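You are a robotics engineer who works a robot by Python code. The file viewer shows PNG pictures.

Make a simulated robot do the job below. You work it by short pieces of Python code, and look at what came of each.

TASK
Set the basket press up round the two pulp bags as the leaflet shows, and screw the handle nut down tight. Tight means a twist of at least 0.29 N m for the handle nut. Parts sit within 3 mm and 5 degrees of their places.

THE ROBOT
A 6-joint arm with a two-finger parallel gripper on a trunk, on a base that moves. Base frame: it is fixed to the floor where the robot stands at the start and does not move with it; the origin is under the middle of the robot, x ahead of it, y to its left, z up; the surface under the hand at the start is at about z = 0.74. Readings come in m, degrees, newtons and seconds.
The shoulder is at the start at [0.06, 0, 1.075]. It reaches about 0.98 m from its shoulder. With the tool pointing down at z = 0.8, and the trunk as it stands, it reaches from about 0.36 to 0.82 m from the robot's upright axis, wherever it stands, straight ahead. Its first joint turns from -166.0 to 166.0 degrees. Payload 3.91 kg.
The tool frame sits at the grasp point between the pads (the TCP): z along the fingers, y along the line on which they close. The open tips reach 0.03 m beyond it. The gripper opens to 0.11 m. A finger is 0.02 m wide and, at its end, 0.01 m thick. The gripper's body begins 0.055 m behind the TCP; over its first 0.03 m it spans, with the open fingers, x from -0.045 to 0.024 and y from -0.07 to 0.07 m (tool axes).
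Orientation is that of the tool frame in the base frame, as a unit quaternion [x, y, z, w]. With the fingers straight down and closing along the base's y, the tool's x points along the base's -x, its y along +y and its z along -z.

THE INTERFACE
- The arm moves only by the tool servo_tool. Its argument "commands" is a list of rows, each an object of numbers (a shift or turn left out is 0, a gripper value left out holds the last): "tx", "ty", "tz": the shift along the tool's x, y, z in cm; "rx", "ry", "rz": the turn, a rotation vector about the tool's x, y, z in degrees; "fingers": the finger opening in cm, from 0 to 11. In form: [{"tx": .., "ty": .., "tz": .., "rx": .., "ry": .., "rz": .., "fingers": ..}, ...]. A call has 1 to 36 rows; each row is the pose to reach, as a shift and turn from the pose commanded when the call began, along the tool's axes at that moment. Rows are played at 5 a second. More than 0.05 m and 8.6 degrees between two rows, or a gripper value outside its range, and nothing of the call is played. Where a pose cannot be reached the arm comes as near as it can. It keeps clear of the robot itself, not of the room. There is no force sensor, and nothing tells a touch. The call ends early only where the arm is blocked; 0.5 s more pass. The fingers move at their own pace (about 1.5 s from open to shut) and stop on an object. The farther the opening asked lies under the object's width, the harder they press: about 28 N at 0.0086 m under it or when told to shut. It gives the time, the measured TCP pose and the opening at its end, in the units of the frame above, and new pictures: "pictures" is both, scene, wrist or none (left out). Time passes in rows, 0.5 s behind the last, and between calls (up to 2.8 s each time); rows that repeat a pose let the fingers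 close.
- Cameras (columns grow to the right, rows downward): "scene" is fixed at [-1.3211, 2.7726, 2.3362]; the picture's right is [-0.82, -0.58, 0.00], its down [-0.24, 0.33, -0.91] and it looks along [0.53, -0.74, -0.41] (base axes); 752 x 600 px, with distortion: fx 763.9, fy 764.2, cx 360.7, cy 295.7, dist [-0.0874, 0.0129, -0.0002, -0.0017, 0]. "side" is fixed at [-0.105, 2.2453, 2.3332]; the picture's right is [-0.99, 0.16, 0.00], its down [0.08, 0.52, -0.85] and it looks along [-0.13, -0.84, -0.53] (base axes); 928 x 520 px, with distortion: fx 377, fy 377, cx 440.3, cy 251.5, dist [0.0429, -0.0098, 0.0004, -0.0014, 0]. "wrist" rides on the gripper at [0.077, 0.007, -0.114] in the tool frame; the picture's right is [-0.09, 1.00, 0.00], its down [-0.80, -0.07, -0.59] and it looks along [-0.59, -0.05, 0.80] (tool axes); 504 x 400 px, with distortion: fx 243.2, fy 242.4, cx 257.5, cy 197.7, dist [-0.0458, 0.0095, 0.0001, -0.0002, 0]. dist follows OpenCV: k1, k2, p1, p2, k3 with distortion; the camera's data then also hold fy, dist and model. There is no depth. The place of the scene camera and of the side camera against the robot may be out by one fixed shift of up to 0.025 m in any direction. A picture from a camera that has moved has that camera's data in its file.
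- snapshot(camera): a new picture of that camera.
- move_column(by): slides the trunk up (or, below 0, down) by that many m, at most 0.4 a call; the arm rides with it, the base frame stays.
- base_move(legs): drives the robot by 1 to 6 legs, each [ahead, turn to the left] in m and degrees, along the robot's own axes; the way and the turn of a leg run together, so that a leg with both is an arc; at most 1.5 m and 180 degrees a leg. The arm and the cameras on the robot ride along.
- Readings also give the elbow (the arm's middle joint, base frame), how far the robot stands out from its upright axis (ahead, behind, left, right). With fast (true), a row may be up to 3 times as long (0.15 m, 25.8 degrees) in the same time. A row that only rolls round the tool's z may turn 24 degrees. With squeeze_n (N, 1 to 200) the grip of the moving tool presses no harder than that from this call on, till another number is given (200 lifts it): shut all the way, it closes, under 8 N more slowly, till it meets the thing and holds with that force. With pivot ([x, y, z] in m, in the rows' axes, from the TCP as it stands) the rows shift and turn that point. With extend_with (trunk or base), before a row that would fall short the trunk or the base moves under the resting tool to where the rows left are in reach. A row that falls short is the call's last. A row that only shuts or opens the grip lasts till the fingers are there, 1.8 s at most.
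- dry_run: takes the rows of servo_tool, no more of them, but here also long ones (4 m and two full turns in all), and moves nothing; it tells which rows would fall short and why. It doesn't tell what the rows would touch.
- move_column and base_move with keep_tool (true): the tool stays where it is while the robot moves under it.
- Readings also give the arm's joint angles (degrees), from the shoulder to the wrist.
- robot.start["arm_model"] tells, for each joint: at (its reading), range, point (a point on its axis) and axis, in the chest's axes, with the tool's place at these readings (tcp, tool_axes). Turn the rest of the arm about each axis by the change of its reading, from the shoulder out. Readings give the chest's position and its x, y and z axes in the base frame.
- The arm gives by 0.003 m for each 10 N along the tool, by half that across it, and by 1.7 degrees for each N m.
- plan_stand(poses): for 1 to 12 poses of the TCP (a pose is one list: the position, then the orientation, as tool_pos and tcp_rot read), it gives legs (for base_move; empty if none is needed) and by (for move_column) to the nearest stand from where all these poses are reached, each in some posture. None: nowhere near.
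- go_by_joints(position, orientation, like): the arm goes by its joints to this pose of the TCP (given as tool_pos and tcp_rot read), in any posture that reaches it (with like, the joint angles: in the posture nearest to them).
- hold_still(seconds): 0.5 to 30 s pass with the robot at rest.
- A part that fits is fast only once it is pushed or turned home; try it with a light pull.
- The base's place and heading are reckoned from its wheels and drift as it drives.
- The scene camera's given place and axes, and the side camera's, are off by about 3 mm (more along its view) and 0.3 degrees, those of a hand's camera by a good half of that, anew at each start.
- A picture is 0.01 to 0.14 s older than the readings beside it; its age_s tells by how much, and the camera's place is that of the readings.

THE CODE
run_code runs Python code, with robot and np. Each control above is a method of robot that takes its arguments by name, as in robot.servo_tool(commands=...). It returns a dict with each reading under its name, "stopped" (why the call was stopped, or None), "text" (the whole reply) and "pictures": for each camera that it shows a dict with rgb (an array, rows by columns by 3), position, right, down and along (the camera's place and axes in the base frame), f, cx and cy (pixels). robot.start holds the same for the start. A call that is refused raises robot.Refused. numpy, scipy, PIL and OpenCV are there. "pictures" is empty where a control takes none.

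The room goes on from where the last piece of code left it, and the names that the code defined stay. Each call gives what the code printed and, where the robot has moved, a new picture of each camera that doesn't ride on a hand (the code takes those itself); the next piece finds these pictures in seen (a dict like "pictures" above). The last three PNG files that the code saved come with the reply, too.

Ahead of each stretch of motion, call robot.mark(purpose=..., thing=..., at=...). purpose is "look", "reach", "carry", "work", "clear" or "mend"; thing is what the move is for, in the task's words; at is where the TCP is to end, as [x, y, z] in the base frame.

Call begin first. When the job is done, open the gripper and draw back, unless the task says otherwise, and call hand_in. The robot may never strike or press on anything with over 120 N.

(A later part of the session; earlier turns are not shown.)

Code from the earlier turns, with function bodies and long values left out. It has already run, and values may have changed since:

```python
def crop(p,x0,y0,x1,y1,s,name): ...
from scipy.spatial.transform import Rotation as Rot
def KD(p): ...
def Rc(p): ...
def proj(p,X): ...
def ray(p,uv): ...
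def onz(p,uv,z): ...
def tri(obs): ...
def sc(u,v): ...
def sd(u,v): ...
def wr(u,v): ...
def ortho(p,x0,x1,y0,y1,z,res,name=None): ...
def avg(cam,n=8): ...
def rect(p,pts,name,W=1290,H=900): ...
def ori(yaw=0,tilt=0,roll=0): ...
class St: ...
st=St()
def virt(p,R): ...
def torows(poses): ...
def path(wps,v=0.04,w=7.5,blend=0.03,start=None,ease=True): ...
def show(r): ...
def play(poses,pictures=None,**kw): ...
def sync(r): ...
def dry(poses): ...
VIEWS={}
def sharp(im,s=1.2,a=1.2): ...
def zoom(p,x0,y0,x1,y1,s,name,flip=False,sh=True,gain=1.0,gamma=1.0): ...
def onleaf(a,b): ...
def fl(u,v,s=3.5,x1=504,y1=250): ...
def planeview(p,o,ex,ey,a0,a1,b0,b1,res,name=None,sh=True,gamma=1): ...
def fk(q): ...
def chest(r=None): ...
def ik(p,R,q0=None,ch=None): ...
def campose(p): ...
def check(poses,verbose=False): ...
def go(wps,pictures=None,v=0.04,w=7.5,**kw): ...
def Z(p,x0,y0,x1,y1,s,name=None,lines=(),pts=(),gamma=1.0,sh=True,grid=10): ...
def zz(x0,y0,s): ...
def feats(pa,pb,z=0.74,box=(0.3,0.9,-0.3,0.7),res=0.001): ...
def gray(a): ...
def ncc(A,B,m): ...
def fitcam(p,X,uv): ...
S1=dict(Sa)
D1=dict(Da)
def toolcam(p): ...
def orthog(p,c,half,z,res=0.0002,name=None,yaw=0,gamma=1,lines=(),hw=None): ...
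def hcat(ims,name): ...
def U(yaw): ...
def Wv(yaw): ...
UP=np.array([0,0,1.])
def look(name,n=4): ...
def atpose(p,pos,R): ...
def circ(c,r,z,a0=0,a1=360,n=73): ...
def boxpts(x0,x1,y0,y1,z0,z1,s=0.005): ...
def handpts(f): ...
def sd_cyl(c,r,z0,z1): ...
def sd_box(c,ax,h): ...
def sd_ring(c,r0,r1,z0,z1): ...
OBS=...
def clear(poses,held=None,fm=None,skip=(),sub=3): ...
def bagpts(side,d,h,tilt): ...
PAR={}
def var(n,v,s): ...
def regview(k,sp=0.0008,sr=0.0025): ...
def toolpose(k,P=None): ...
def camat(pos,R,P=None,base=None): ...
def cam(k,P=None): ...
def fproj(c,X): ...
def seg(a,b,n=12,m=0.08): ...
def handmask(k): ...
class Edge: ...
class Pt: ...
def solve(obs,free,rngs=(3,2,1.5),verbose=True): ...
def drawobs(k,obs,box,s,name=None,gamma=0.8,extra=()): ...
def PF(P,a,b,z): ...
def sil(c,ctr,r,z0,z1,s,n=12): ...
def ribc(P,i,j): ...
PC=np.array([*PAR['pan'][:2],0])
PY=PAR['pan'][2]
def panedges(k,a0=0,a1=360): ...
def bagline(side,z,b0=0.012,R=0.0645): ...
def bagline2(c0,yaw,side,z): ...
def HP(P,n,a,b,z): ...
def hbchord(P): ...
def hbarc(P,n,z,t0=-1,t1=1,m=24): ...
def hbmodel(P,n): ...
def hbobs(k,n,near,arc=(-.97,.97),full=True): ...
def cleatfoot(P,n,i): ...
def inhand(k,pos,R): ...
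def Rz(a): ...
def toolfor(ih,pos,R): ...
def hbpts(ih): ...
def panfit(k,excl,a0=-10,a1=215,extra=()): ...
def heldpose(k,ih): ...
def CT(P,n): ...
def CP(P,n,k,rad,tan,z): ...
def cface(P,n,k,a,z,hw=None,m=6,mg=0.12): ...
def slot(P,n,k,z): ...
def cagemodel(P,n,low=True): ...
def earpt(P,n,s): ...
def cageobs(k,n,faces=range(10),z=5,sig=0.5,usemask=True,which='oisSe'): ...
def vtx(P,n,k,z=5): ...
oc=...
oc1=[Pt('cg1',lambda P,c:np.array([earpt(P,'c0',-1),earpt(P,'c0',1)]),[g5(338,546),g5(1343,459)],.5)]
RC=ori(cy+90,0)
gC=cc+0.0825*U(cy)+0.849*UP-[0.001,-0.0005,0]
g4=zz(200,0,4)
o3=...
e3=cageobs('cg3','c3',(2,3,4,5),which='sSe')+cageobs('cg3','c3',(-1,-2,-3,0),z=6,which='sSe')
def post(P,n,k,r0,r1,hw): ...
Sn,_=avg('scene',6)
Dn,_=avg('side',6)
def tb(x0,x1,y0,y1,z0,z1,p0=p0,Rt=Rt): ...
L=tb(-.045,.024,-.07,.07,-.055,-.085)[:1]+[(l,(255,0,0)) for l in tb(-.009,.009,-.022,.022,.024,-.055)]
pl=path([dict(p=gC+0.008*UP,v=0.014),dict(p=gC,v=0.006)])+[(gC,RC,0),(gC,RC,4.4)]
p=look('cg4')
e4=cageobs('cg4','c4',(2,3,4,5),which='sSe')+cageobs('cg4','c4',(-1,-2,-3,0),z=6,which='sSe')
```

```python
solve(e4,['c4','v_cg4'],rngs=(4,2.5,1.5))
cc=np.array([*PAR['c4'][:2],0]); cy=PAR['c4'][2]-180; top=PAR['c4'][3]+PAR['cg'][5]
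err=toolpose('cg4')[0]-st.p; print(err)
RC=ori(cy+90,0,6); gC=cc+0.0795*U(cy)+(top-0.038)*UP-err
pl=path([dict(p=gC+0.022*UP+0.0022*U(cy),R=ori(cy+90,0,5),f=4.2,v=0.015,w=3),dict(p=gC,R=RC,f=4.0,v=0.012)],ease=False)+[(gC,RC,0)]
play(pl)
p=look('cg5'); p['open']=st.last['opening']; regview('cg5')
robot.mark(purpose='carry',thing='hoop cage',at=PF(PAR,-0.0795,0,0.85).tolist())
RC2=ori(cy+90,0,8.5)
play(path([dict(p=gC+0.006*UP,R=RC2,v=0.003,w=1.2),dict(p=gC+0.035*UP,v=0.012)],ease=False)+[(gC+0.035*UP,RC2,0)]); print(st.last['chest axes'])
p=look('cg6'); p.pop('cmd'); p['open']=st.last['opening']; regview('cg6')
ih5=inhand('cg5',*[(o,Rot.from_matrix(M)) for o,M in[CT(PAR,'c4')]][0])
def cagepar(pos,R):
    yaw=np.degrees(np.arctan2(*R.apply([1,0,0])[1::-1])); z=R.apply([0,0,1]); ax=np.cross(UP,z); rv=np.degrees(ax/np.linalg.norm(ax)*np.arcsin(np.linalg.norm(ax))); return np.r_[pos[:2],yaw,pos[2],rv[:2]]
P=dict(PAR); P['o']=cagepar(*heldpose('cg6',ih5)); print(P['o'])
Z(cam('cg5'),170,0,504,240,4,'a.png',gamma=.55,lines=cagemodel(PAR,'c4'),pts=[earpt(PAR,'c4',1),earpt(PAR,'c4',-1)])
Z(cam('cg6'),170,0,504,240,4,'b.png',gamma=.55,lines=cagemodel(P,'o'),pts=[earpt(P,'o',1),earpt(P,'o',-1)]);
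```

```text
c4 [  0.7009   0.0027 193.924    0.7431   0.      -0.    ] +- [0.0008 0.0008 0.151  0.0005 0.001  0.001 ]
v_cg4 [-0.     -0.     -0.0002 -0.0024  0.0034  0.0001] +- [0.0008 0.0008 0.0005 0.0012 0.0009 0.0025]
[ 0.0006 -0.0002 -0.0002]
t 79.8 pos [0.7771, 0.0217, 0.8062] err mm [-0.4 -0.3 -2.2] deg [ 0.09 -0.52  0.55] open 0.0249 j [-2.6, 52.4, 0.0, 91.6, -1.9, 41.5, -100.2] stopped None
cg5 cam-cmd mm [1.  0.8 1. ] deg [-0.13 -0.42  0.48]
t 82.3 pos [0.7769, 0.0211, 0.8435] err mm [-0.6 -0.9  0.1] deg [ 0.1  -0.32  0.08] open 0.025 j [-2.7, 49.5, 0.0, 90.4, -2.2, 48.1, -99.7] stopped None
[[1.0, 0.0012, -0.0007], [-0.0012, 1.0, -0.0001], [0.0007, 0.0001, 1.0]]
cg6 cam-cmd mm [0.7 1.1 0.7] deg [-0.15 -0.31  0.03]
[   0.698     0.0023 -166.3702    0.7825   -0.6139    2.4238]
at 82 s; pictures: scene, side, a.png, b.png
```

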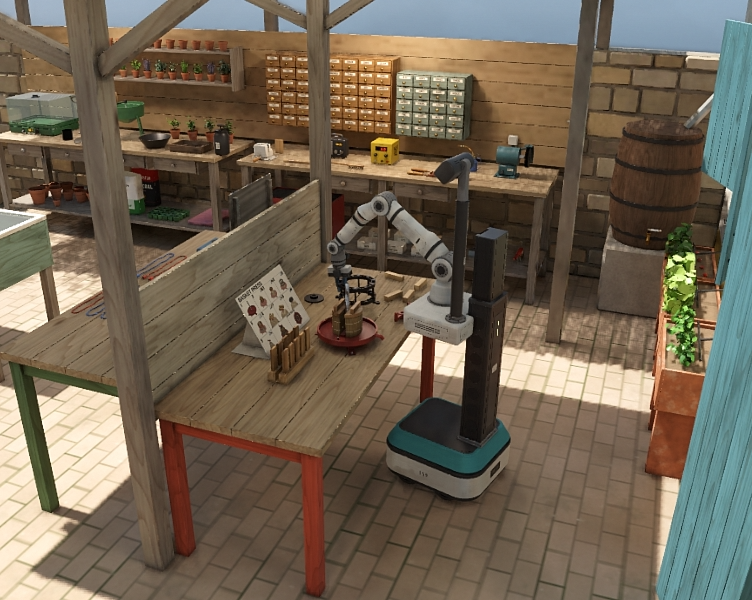

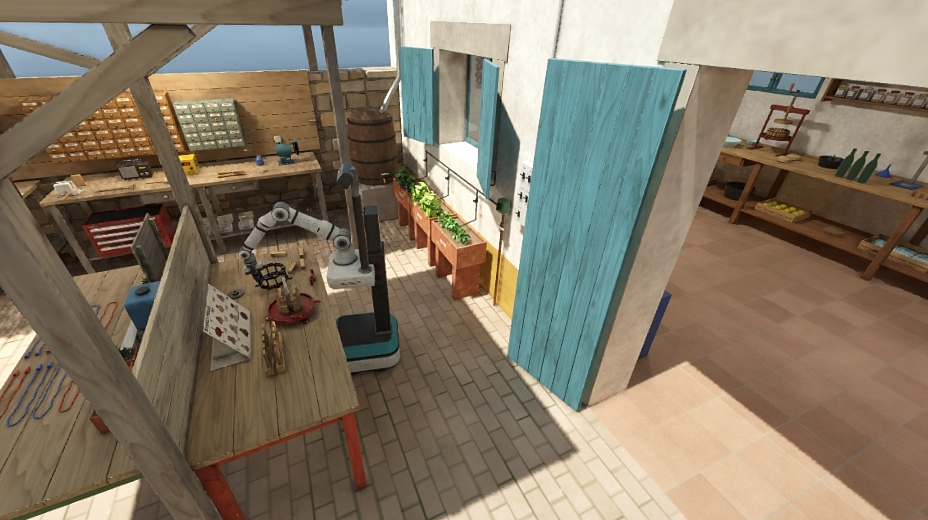

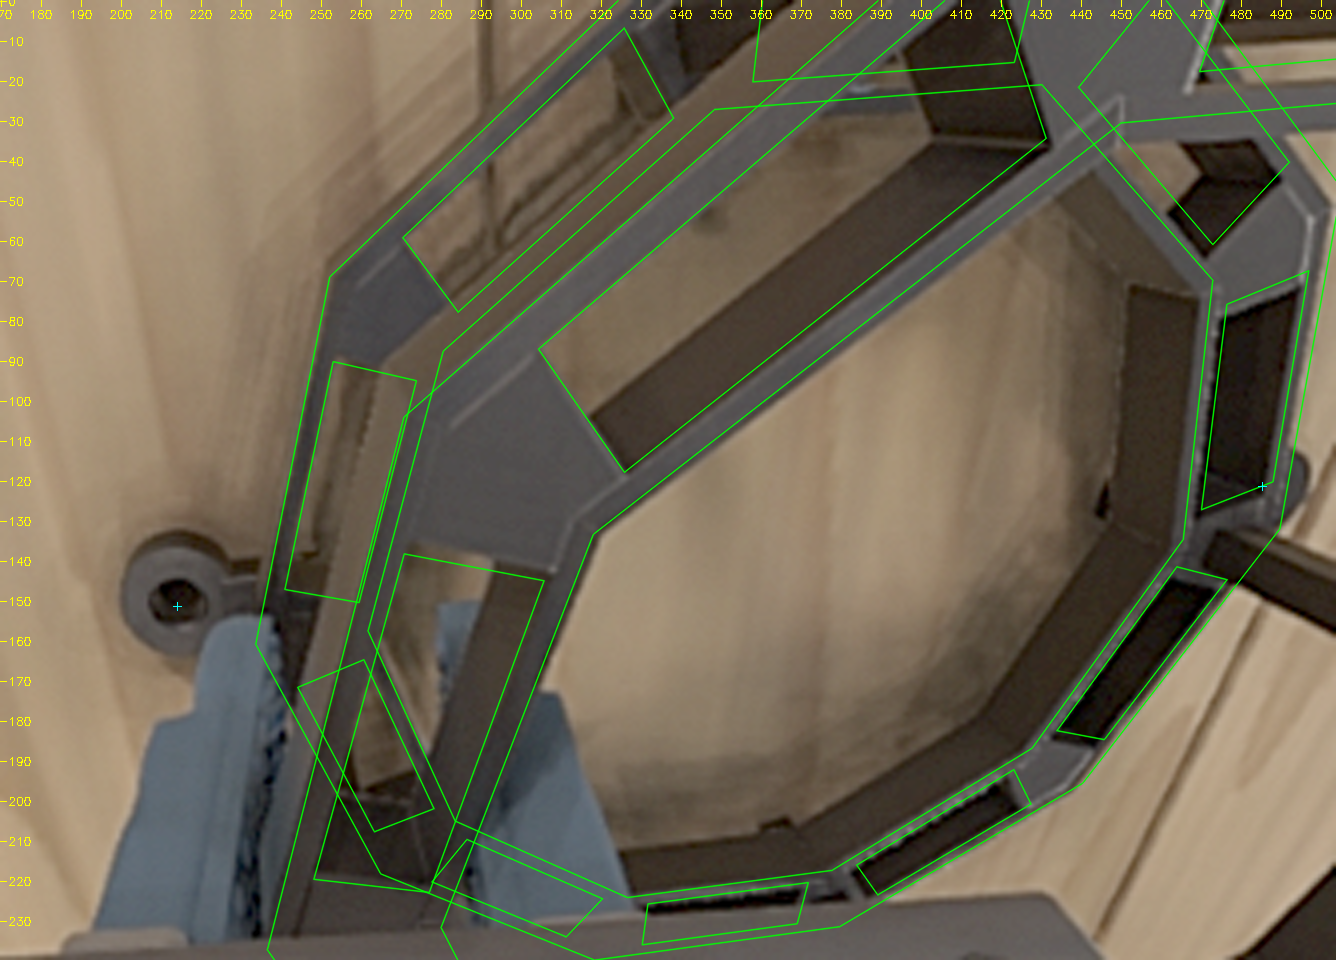

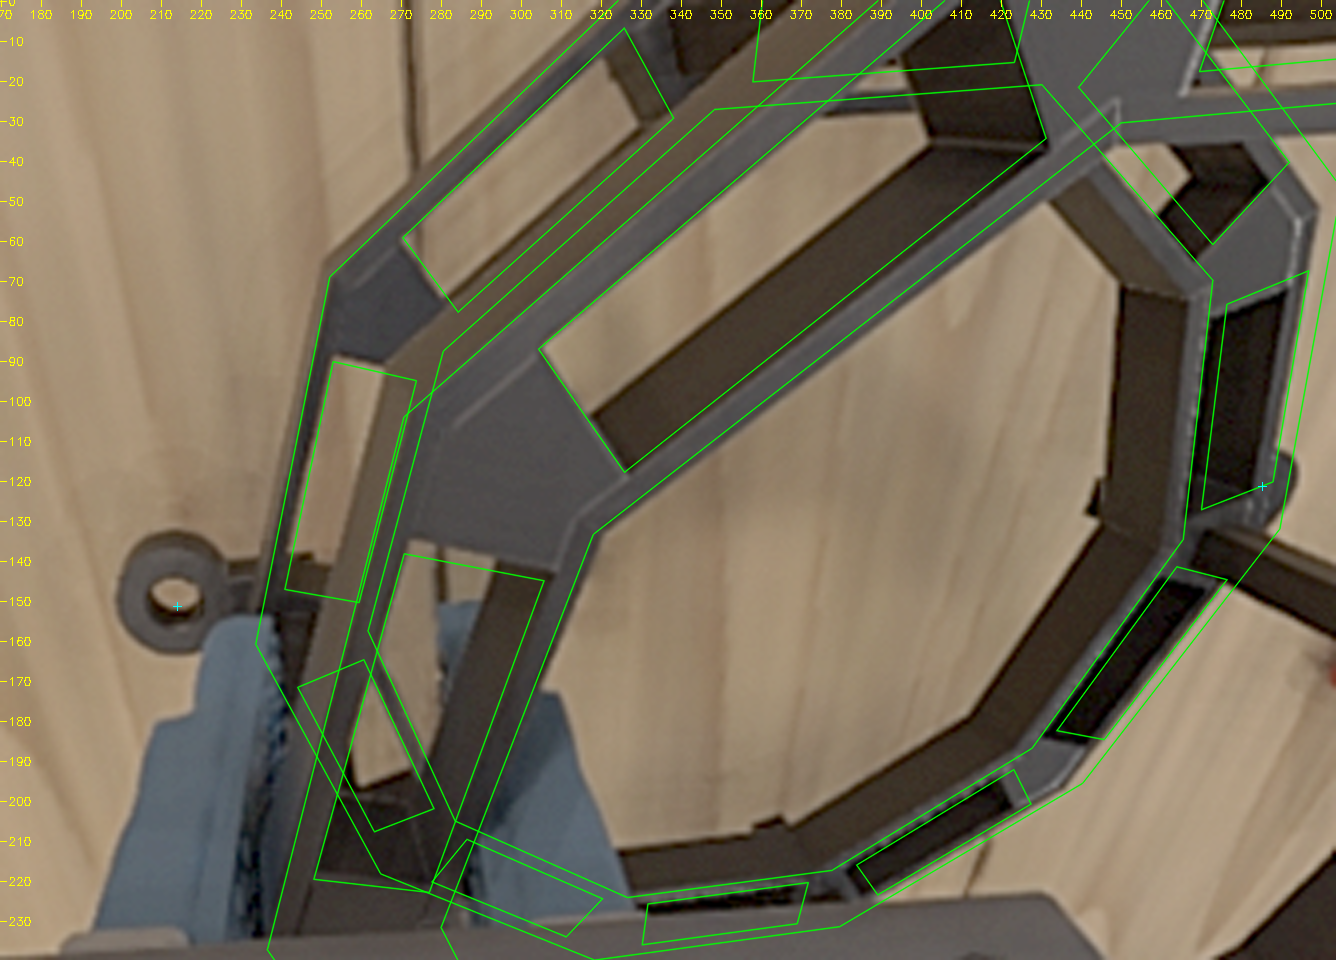

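```python
g4=zz(170,0,4)
def heldcageobs(k,n):
    o=cageobs(k,n,(2,3,4),which='isSe',usemask=False)+cageobs(k,n,(-1,-2,0,1),z=6,which='isSe')
    o=[x for x in o if not(x.name in('s2','S2','e2'))]
    return o
var('c6',P['o'],[.004,.004,2,.004,2,2])
e6=heldcageobs('cg6','c6')+[Pt('cg6',lambda P,c:earpt(P,'c6',-1),[g4(174,596)],0.3)]
solve(e6,['c6'],rngs=(4,2.5,1.5))
drawobs('cg6',e6,(170,0,504,240),4,'a.png',gamma=.55)
def cpose(n):
    o,M=CT(PAR,n); return o,Rot.from_matrix(M)
IHc=inhand('cg6',*cpose('c6')); print(IHc[0],IHc[1].as_euler('xyz',degrees=True))
print('vertex in tool',IHc[1].apply([-0.0825,0,0.095])+IHc[0],'finger tip in cage',IHc[1].inv().apply(np.array([0,0.017,0.024])-IHc[0]))
tC,RCp=toolfor(IHc,PC+0.784*UP,Rz(PY)); print(tC,(RCp*ori(14.6).inv()).as_rotvec(degrees=True))
```

```text
c6 [   0.6981    0.0027 -166.9139    0.7825   -0.9005    2.3595] +- [0.0002 0.0001 0.0645 0.0002 0.0685 0.0482]
[-0.0004  0.0722  0.0723] [-179.8855   -5.6979   90.8986]
vertex in tool [ 0.0005 -0.0005 -0.0304] finger tip in cage [-0.0597 -0.0004  0.0426]
[0.5574 0.225  0.8488] [5.553  1.2821 0.9036]
at 82 s; pictures: a.png
```

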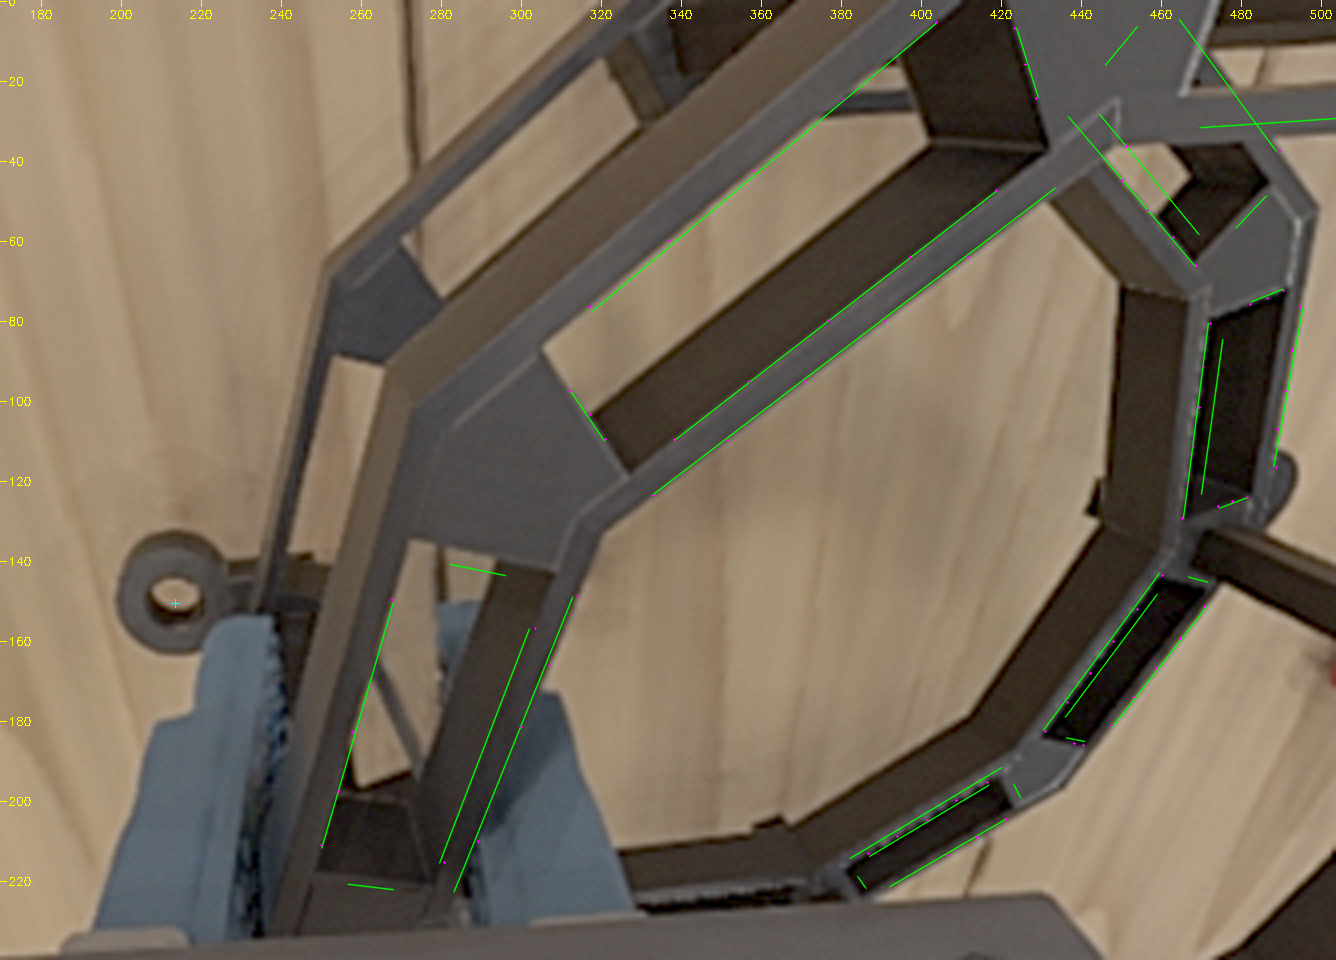

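```python
def slotpts(k,n,zf,L,sig=0.5):
    # L: (face, side, 'o'/'i', 5/6, u, v)
    return Pt(k,lambda P,c:np.array([CP(P,n,f,P['cg'][1 if r=='o' else 2],s*P['cg'][4],P['cg'][z]) for f,s,r,z,u,v in L]),[zf(u,v) for f,s,r,z,u,v in L],sig,'slots')
L6=[(4,-1,'o',5,410,538),(4,-1,'i',5,556,572),(4,1,'o',5,316,875),(4,1,'i',5,432,890),(3,1,'o',5,541,349),(3,1,'i',5,629,472),(3,-1,'i',5,1048,150),(4,-1,'o',6,334,354),(3,1,'o',6,400,241),
 (0,1,'i',6,1208,321),(0,1,'o',6,1287,291),(1,-1,'i',6,1186,266),(1,-1,'o',6,1267,191),(-1,1,'i',6,1166,572),(-1,1,'o',6,1205,587),(-1,-1,'i',6,1041,740),(-1,-1,'o',6,1086,744),(-2,1,'i',6,1000,778),(-2,1,'o',6,1016,805),(-2,-1,'i',6,846,872),(-2,-1,'o',6,862,892)]
L1=[(4,-1,'o',5,270,408),(4,-1,'i',5,365,425),(4,1,'o',5,218,657),(4,1,'i',5,300,670),(3,1,'o',5,357,283),(3,1,'i',5,410,355),(3,-1,'o',5,597,48),(3,-1,'i',5,650,143),(5,-1,'o',5,232,762),(5,-1,'i',5,305,735),(5,1,'o',5,314,932),(5,1,'i',5,380,912),
 (0,1,'i',5,1310,350),(0,1,'o',5,1416,318),(0,-1,'i',5,1295,598),(0,-1,'o',5,1388,567),(-1,1,'i',5,1275,668),(-1,1,'o',5,1330,685),(-1,-1,'i',5,1123,861),(-1,-1,'o',5,1185,875),(-2,1,'i',5,1070,907),(-2,1,'o',5,1092,948),(-2,-1,'i',5,877,1012),(-2,-1,'o',5,902,1047),(1,-1,'i',5,1293,283),(1,-1,'o',5,1385,186),
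 (0,1,'i',6,1035,283),(0,1,'o',6,1104,258),(-1,1,'i',6,1030,533),(-1,1,'o',6,1078,543),(-1,-1,'i',6,940,692),(-1,-1,'o',6,970,704),(-2,1,'i',6,897,742),(-2,1,'o',6,912,770),(-2,-1,'i',6,755,832),(-2,-1,'o',6,770,855)]
var('cg',PAR['cg'],[.0003,.001,.001,.0003,.001,.002,.002,.003]); var('c6',PAR['c6'],[.004,.004,2,.004,2,2])
s6=[slotpts('cg6','c6',g4,L6,0.7),Pt('cg6',lambda P,c:earpt(P,'c6',-1),[g4(174,597)],0.5)]; s1=[slotpts('cg1','c0',zz(210,0,5),L1)]
solve(s6+s1+oc+oc1,['c6','c0','cg','ear','v_cg1'],rngs=(0,),verbose=2)
print((s6[0].res(PAR,cam('cg6'))*.7).reshape(-1,2).round(1).tolist())
drawobs('cg6',s6,(170,0,504,240),4,'a.png',gamma=.55)
IHc=inhand('cg6',*cpose('c6')); print(IHc[0],IHc[1].as_euler('xyz',degrees=True))
print('vertex in tool',IHc[1].apply([-0.0825,0,0.095])+IHc[0],'finger tip in cage',IHc[1].inv().apply(np.array([0,0.017,0.024])-IHc[0]))
```

```text
c6 [   0.6986    0.004  -167.3995    0.7813   -0.2214    2.1507] +- [0.0004 0.0002 0.0789 0.0007 0.1238 0.1333]
c0 [  0.7013   0.0012 194.7195   0.743   -0.       0.    ] +- [0.0004 0.0004 0.1384 0.0005 0.0001 0.0001]
cg [0.089  0.0854 0.073  0.0707 0.0182 0.1032 0.0305 0.016 ] +- [0.0003 0.0003 0.0002 0.0003 0.0001 0.0007 0.0008 0.003 ]
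ear [0.1078 0.0105] +- [0.0003 0.0007]
v_cg1 [ 0.     -0.0003  0.0003  0.0003 -0.0029  0.0006] +- [0.0005 0.0005 0.0007 0.0015 0.0017 0.0023]
   cg6 slots 42 mean 0.09 rms 0.96
   cg6  2 mean 0.24 rms 0.78
   cg1 slots 72 mean -0.06 rms 0.73
   pan1  2 mean 0.02 rms 0.11
   w0  2 mean -0.03 rms 0.04
   hb2a  4 mean -0.06 rms 0.22
   cg1  4 mean 0.13 rms 0.76
[[1.1, 1.9], [-1.5, 0.6], [0.1, -0.6], [-0.7, -0.8], [1.7, -0.0], [-0.1, -0.3], [-0.4, -0.4], [0.5, 1.6], [1.4, 0.1], [0.1, -0.3], [-0.2, -0.6], [2.3, -0.8], [0.3, -1.5], [-1.9, 1.1], [0.4, 0.7], [-0.3, -0.5], [-0.1, 0.8], [-0.3, -0.7], [-0.3, 1.0], [-0.8, -0.8], [0.2, 1.6]]
[-0.0016  0.0712  0.0734] [179.4501  -6.0506  91.3758]
vertex in tool [ 0.0011 -0.0008 -0.0297] finger tip in cage [-0.0592 -0.0001  0.0434]
at 82 s; pictures: a.png
```

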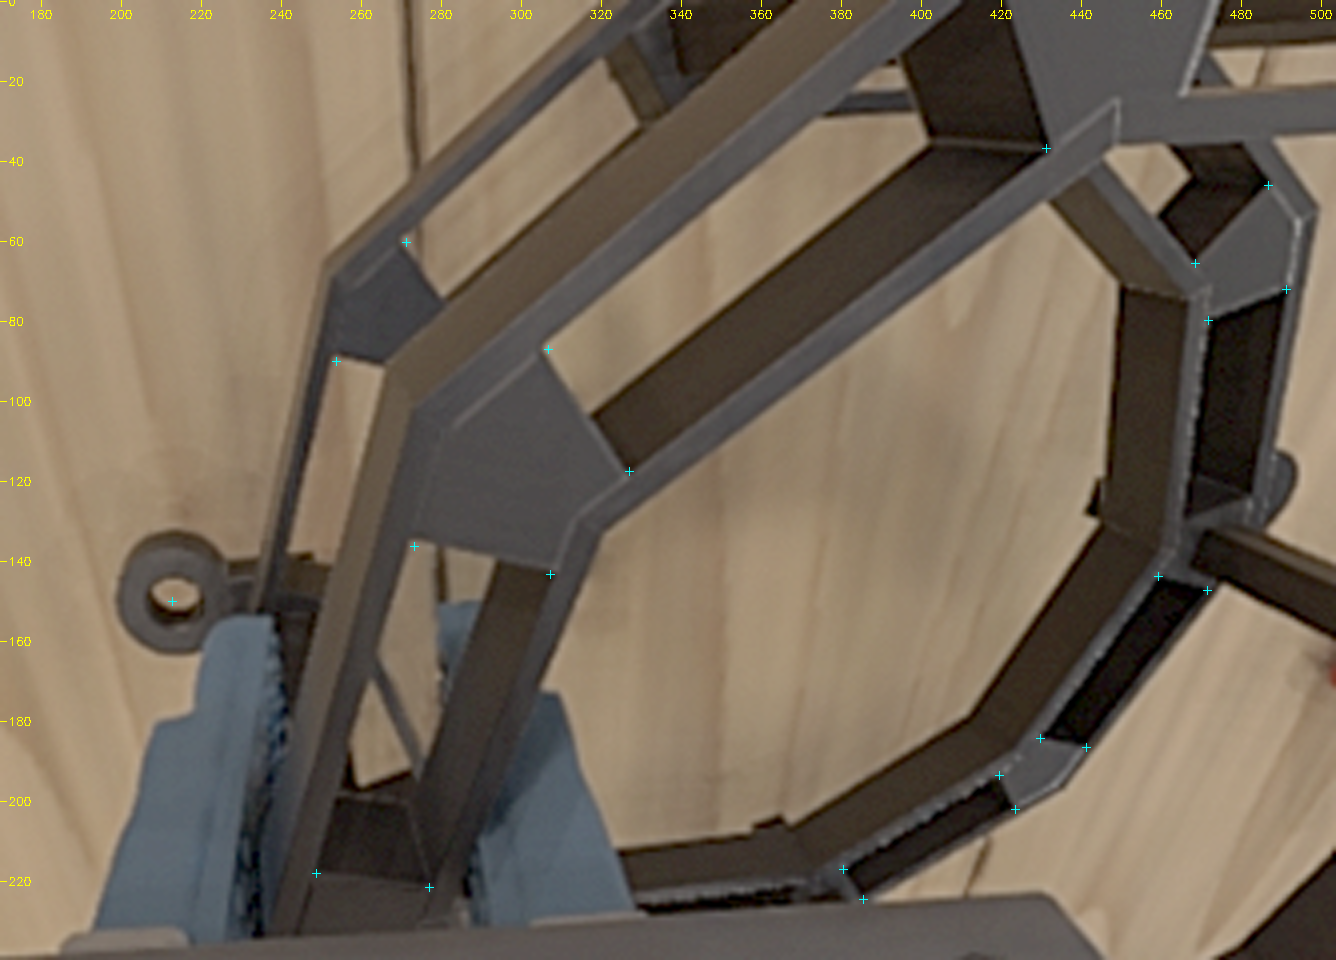

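```python
OBS.pop('cage',None)
def cagepts(ih):
    P=dict(PAR); P['o']=np.array([0,0,0,0,0,0.]); X=[]
    for k in range(10):
        for a in(0.0703,0.089):
            for z in(0.014,0.03,0.087,0.103): X.append(cface(P,'o',k,a,z,m=9,mg=0))
    X.append(circ((0.108,0),0.011,0,n=12));X.append(circ((-0.108,0),0.011,0,n=12))
    X.append(np.array([[0.089*np.cos(np.radians(36*k)),0.089*np.sin(np.radians(36*k)),0] for k in(0,2,3,5,7,8)]))
    return ih[1].apply(np.vstack(X))+ih[0]
_body=np.vstack([boxpts(-.026,.026,-.058,.058,-.105,-.055),boxpts(-.045,-.026,-.02,.02,-.105,-.057),boxpts(0.06,0.098,-.012,.026,-.135,-.096)]+[circ((0,0),0.042,z,n=25) for z in np.arange(-.24,-.10,.01)])
HC=cagepts(IHc)
def cw(x,y,z,yaw,**k):
    p,R=toolfor(IHc,[x,y,z],Rz(yaw)); return dict(p=p,R=R,**k)
wps=[cw(0.69,0.015,0.86,188,v=0.03),cw(0.65,0.08,1.00,165,v=0.035),cw(0.61,0.16,1.045,140,v=0.035),cw(0.555,0.265,1.047,110,v=0.03),cw(PC[0],PC[1],1.035,PY,v=0.02),cw(PC[0],PC[1],0.93,PY,v=0.028)]
pl=path(wps,w=6); check(pl); clear(pl,HC,fm=2.5); dry(pl)
```

```text
rows 24 margin 22.8 max joint step 8.3 end [-30.  14.   0. 124.   9.  41.   7.]
clear: held/cleatN 24.9@23, held/cleatF 24.9@23, held/rod 26.8@14, held/table 38.1@0
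every row is in reach
at 82 s; pictures: scene, side
```

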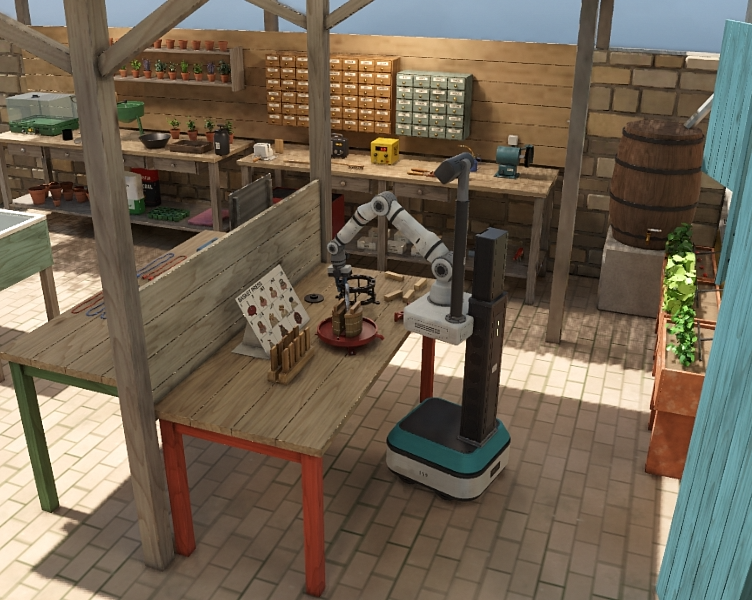

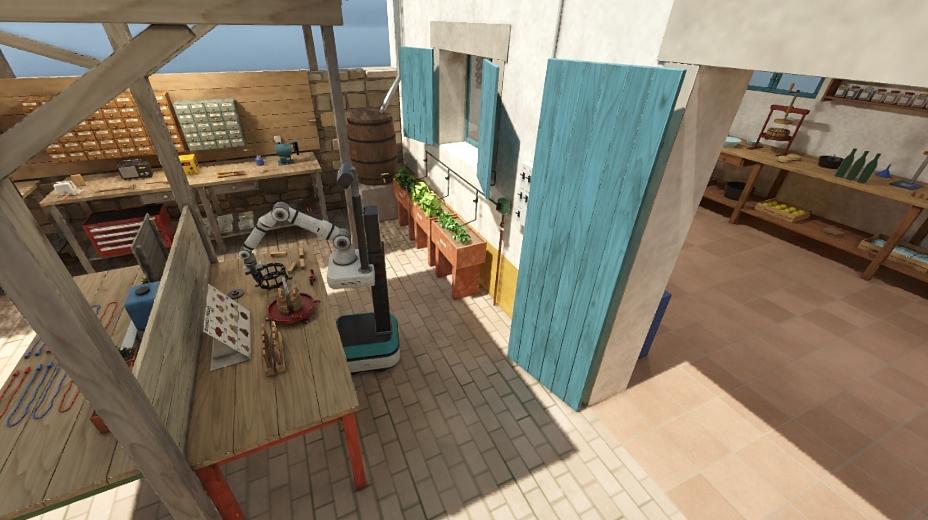

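```python
play(pl)
p=look('cg7'); p['open']=st.last['opening']; regview('cg7')
P=dict(PAR); P['o']=cagepar(*heldpose('cg7',IHc)); print(P['o'])
Z(cam('cg7'),100,0,504,240,4.5,'a.png',gamma=.6,lines=[slot(P,'o',k,P['cg'][z]) for k,z in((4,5),(3,5),(0,6),(-1,6),(-2,6))]+[(circ(PC,PAR['rim'][0],PAR['rim'][2]),(255,255,0)),(circ(PC,PAR['rim'][1],PAR['rim'][2]),(255,255,0))]+[(l,(0,128,255)) for n in('hN','hF') for l in hbmodel(PAR,n)],pts=[earpt(P,'o',1),earpt(P,'o',-1),PF(PAR,-.108,0,.807),PF(PAR,.108,0,.807)]);
```

```text
t 88.0 pos [0.557, 0.225, 0.9959] err mm [-0.4 -0.5  0.4] deg [-0.34  0.07  0.4 ] open 0.025 j [-30.0, 14.6, 0.0, 124.2, 8.7, 40.8, 7.3] stopped None
cg7 cam-cmd mm [-1.4 -0.6 -0.4] deg [-0.42  0.2   0.32]
[  0.5359   0.3006 104.8406   0.9297  -0.2535   0.088 ]
at 88 s; pictures: scene, side, a.png
```

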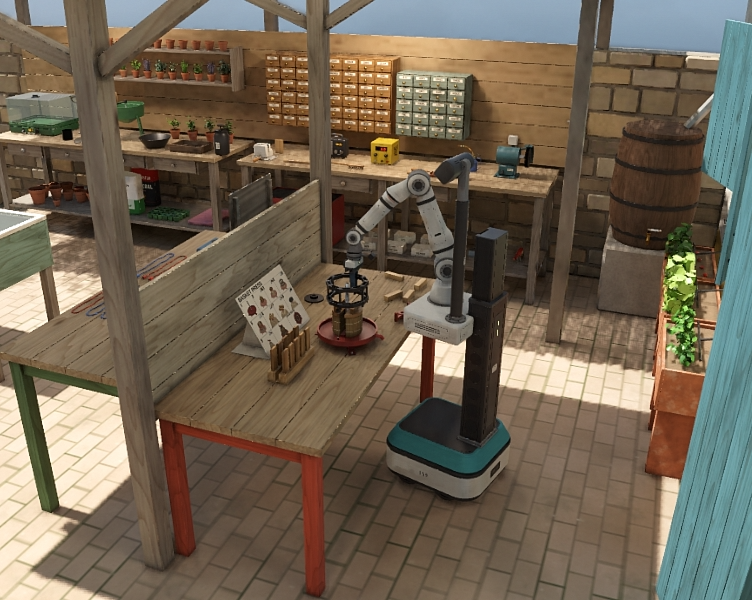

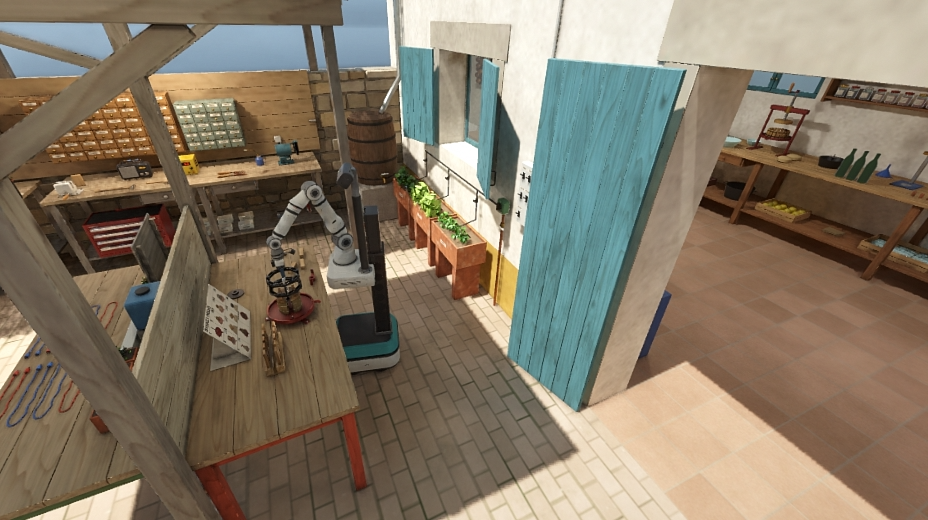

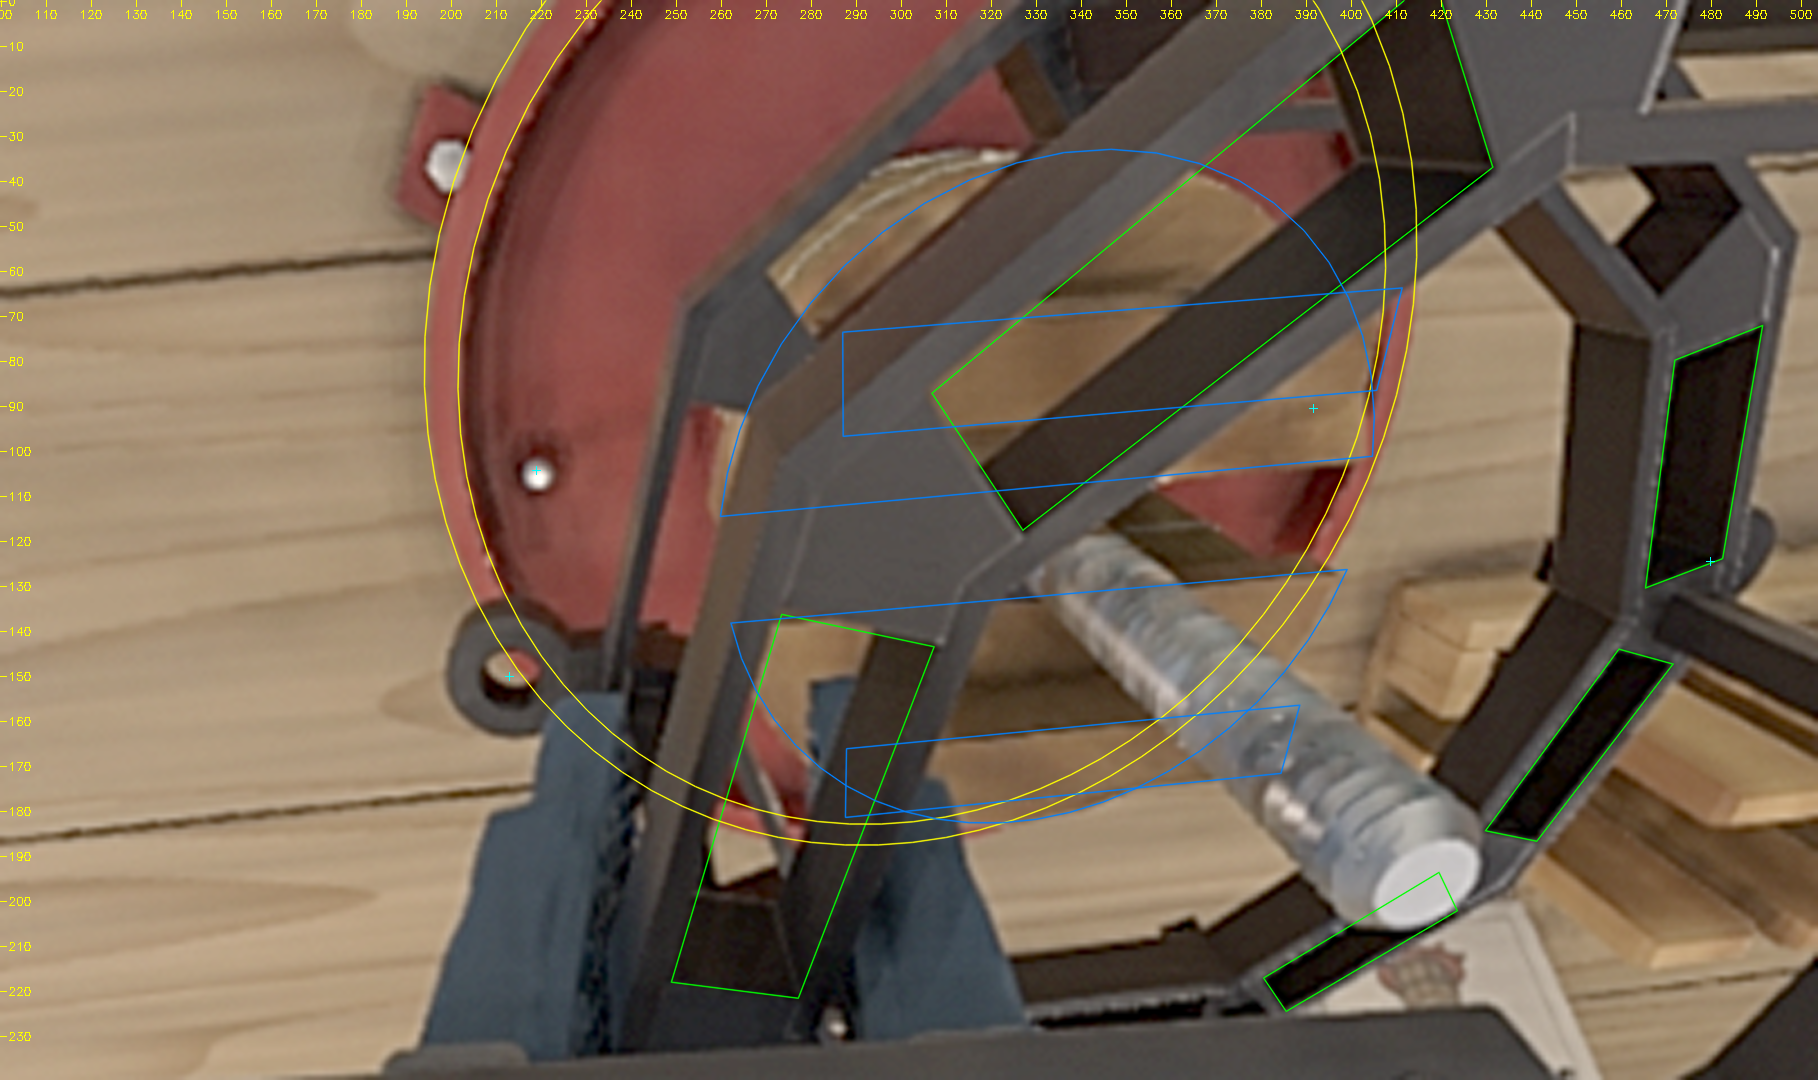

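```python
g45=zz(100,0,4.5)
VIEWS['cg7']['excl']=[[(340,0),(504,0),(504,240),(196,240),(196,132),(232,132),(250,65),(310,10)]]; VIEWS['cg7'].pop('mask',None)
o7=[Edge('cg7',lambda P,c:circ(P['pan'],P['rim'][0],P['rim'][2],215,310,30),sig=.5),Edge('cg7',lambda P,c:circ(P['pan'],P['rim'][1],P['rim'][2],215,310,30),sig=.7),
    Pt('cg7',lambda P,c:PF(P,-P['pin'][0],0,P['pin'][1]),[g45(538,475)],.3),Pt('cg7',lambda P,c:PF(P,0,0,P['rod'][1]),[g45(1426,884)],.7),
    Pt('cg7',lambda P,c:np.array([HP(P,'hN',-hbchord(P),P['hb'][1],P['hb'][2])]),[g45(1372,462)],3)][:4]
solve(o7,['v_cg7'],verbose=2); print((toolpose('cg7')[0]-st.p)*1000,(toolpose('cg7')[1]*st.R.inv()).as_rotvec(degrees=True))
P=dict(PAR); P['o']=cagepar(*heldpose('cg7',IHc)); print(P['o'])
def ab(X): X=np.array(X)-PC; return np.round([X@U(PY)*1000,X@Wv(PY)*1000,X[2]*1000],1)
print('centre',ab(heldpose('cg7',IHc)[0]),'ears',ab(earpt(P,'o',-1)),ab(earpt(P,'o',1)))
Z(cam('cg7'),180,0,504,240,5,'a.png',gamma=.6,lines=[(circ(PC,PAR['rim'][0],PAR['rim'][2]),(255,255,0)),(circ(PC,PAR['rim'][1],PAR['rim'][2]),(255,255,0)),circ(PC,0.006,PAR['rod'][1])]+[(l,(0,128,255)) for n in('hN','hF') for l in hbmodel(PAR,n)],pts=[PF(PAR,-.108,0,.807)]);
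```

```text
v_cg7 [-0.0009 -0.0007  0.     -0.0013  0.0019  0.001 ] +- [0.0003 0.0004 0.0004 0.002  0.0016 0.0021]
   cg7  18 mean 0.08 rms 0.20
   cg7  19 mean -0.07 rms 0.40
   cg7  2 mean 0.15 rms 0.21
   cg7  2 mean -0.01 rms 0.02
[-1.508  -1.0129  0.0338] [-0.3276  0.1967  0.2986]
[  0.5348   0.2998 104.8993   0.9297  -0.3281   0.1958]
centre [ -0.9   2.4 929.7] ears [-108.6    1.8  940.7] [106.9   3.  939.7]
at 88 s; pictures: a.png
```

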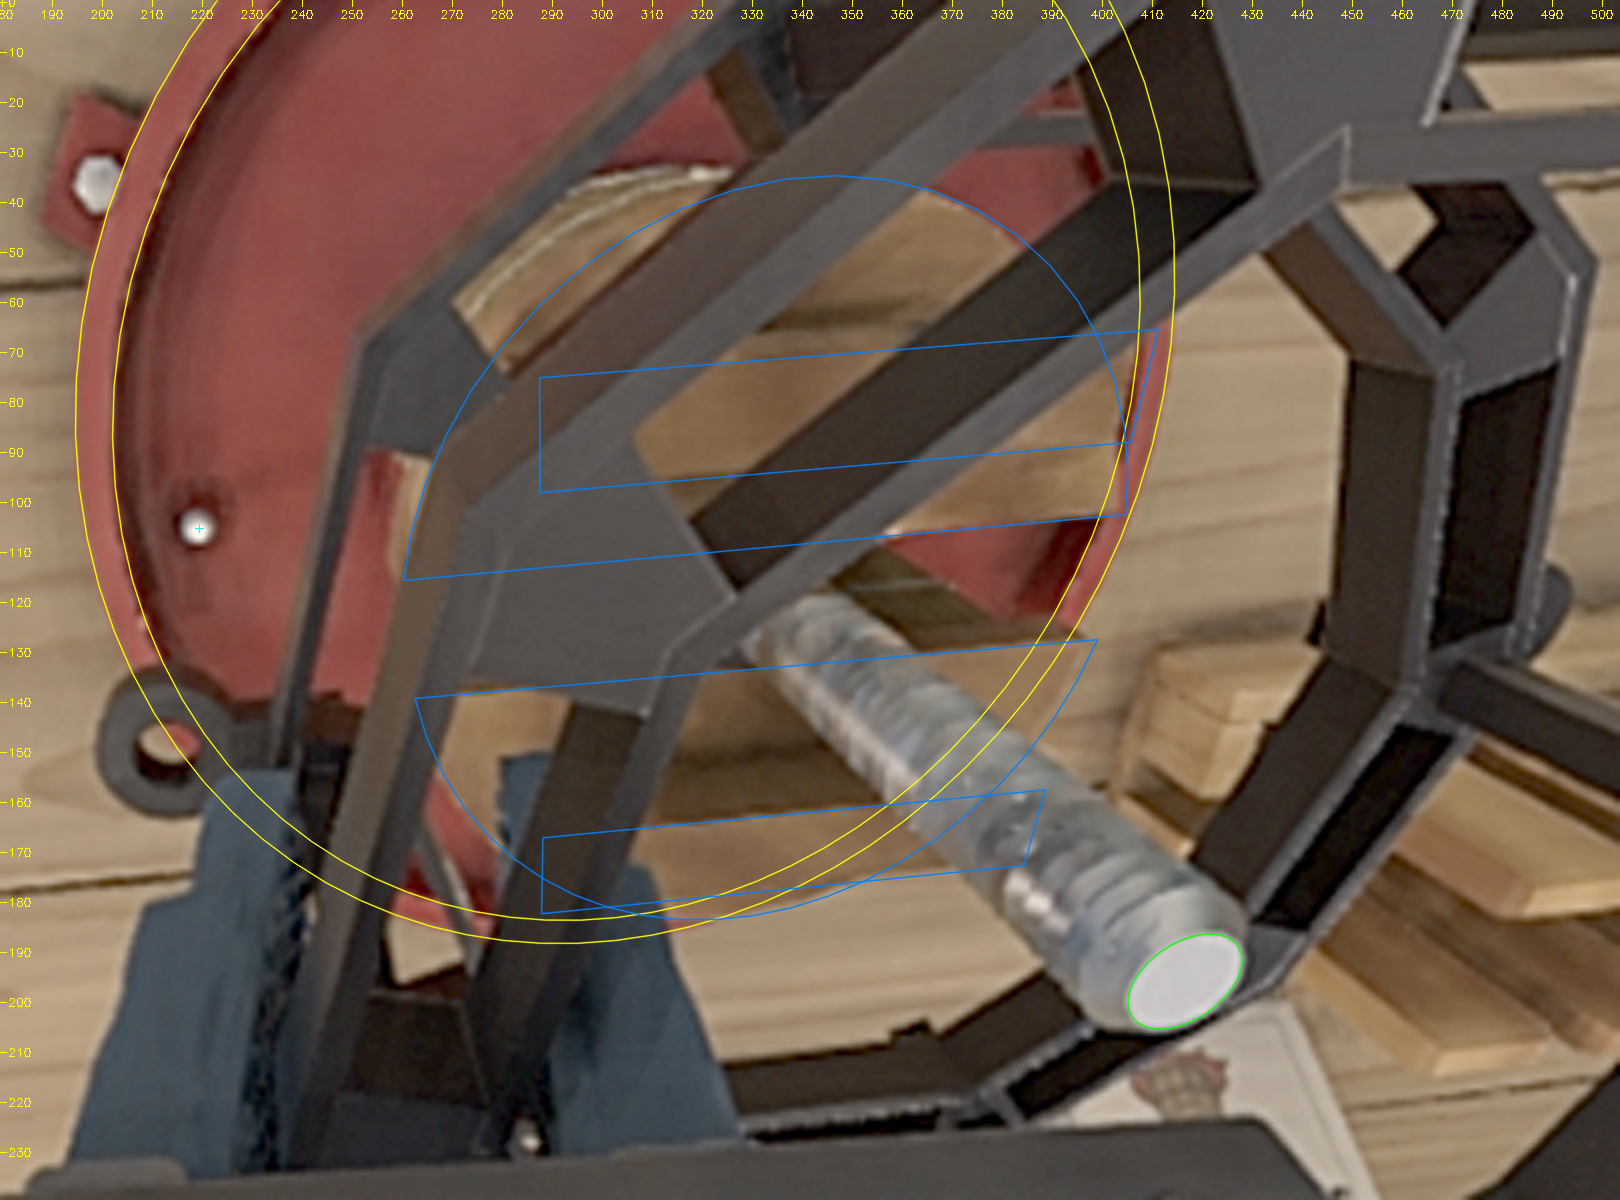

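```python
def corrected(k,cmd,p,R):
    """command that brings the true tool to p,R, given the error seen in view k"""
    pt,Rt=toolpose(k); return np.array(p)-(pt-cmd[0]),(cmd[1]*Rt.inv())*R
cm7=VIEWS['cg7']['cmd']
def cwc(z,da=0,db=0,dyaw=0,k='cg7',**kw):
    p,R=toolfor(IHc,PF(PAR,da,db,z),Rz(PY+dyaw)); p,R=corrected(k,VIEWS[k]['cmd'],p,R); return dict(p=p,R=R,**kw)
play(path([cwc(0.915,db=-0.0005,v=0.012),cwc(0.885,db=-0.0005,v=0.015)]))
p=look('cg8'); p['open']=st.last['opening']; regview('cg8')
P=dict(PAR); P['o']=cagepar(*heldpose('cg8',IHc)); print(P['o'])
Z(cam('cg8'),160,0,504,240,5,'a.png',gamma=.6,lines=[(circ(PC,PAR['rim'][0],PAR['rim'][2]),(255,255,0)),(circ(PC,PAR['rim'][1],PAR['rim'][2]),(255,255,0))],pts=[earpt(P,'o',-1),PF(PAR,-.108,0,.807)]);
```

```text
t 89.8 pos [0.5579, 0.2264, 0.9503] err mm [-1.5 -0.2 -0.2] deg [-0.16 -0.1   0.11] open 0.025 j [-29.8, 19.7, 0.0, 126.0, 11.1, 33.4, 4.9] stopped None
cg8 cam-cmd mm [0.4 0.3 0.4] deg [-0.08  0.16  0.13]
[  0.539    0.3029 104.3823   0.8853   0.2498  -0.1754]
at 90 s; pictures: scene, side, a.png
```

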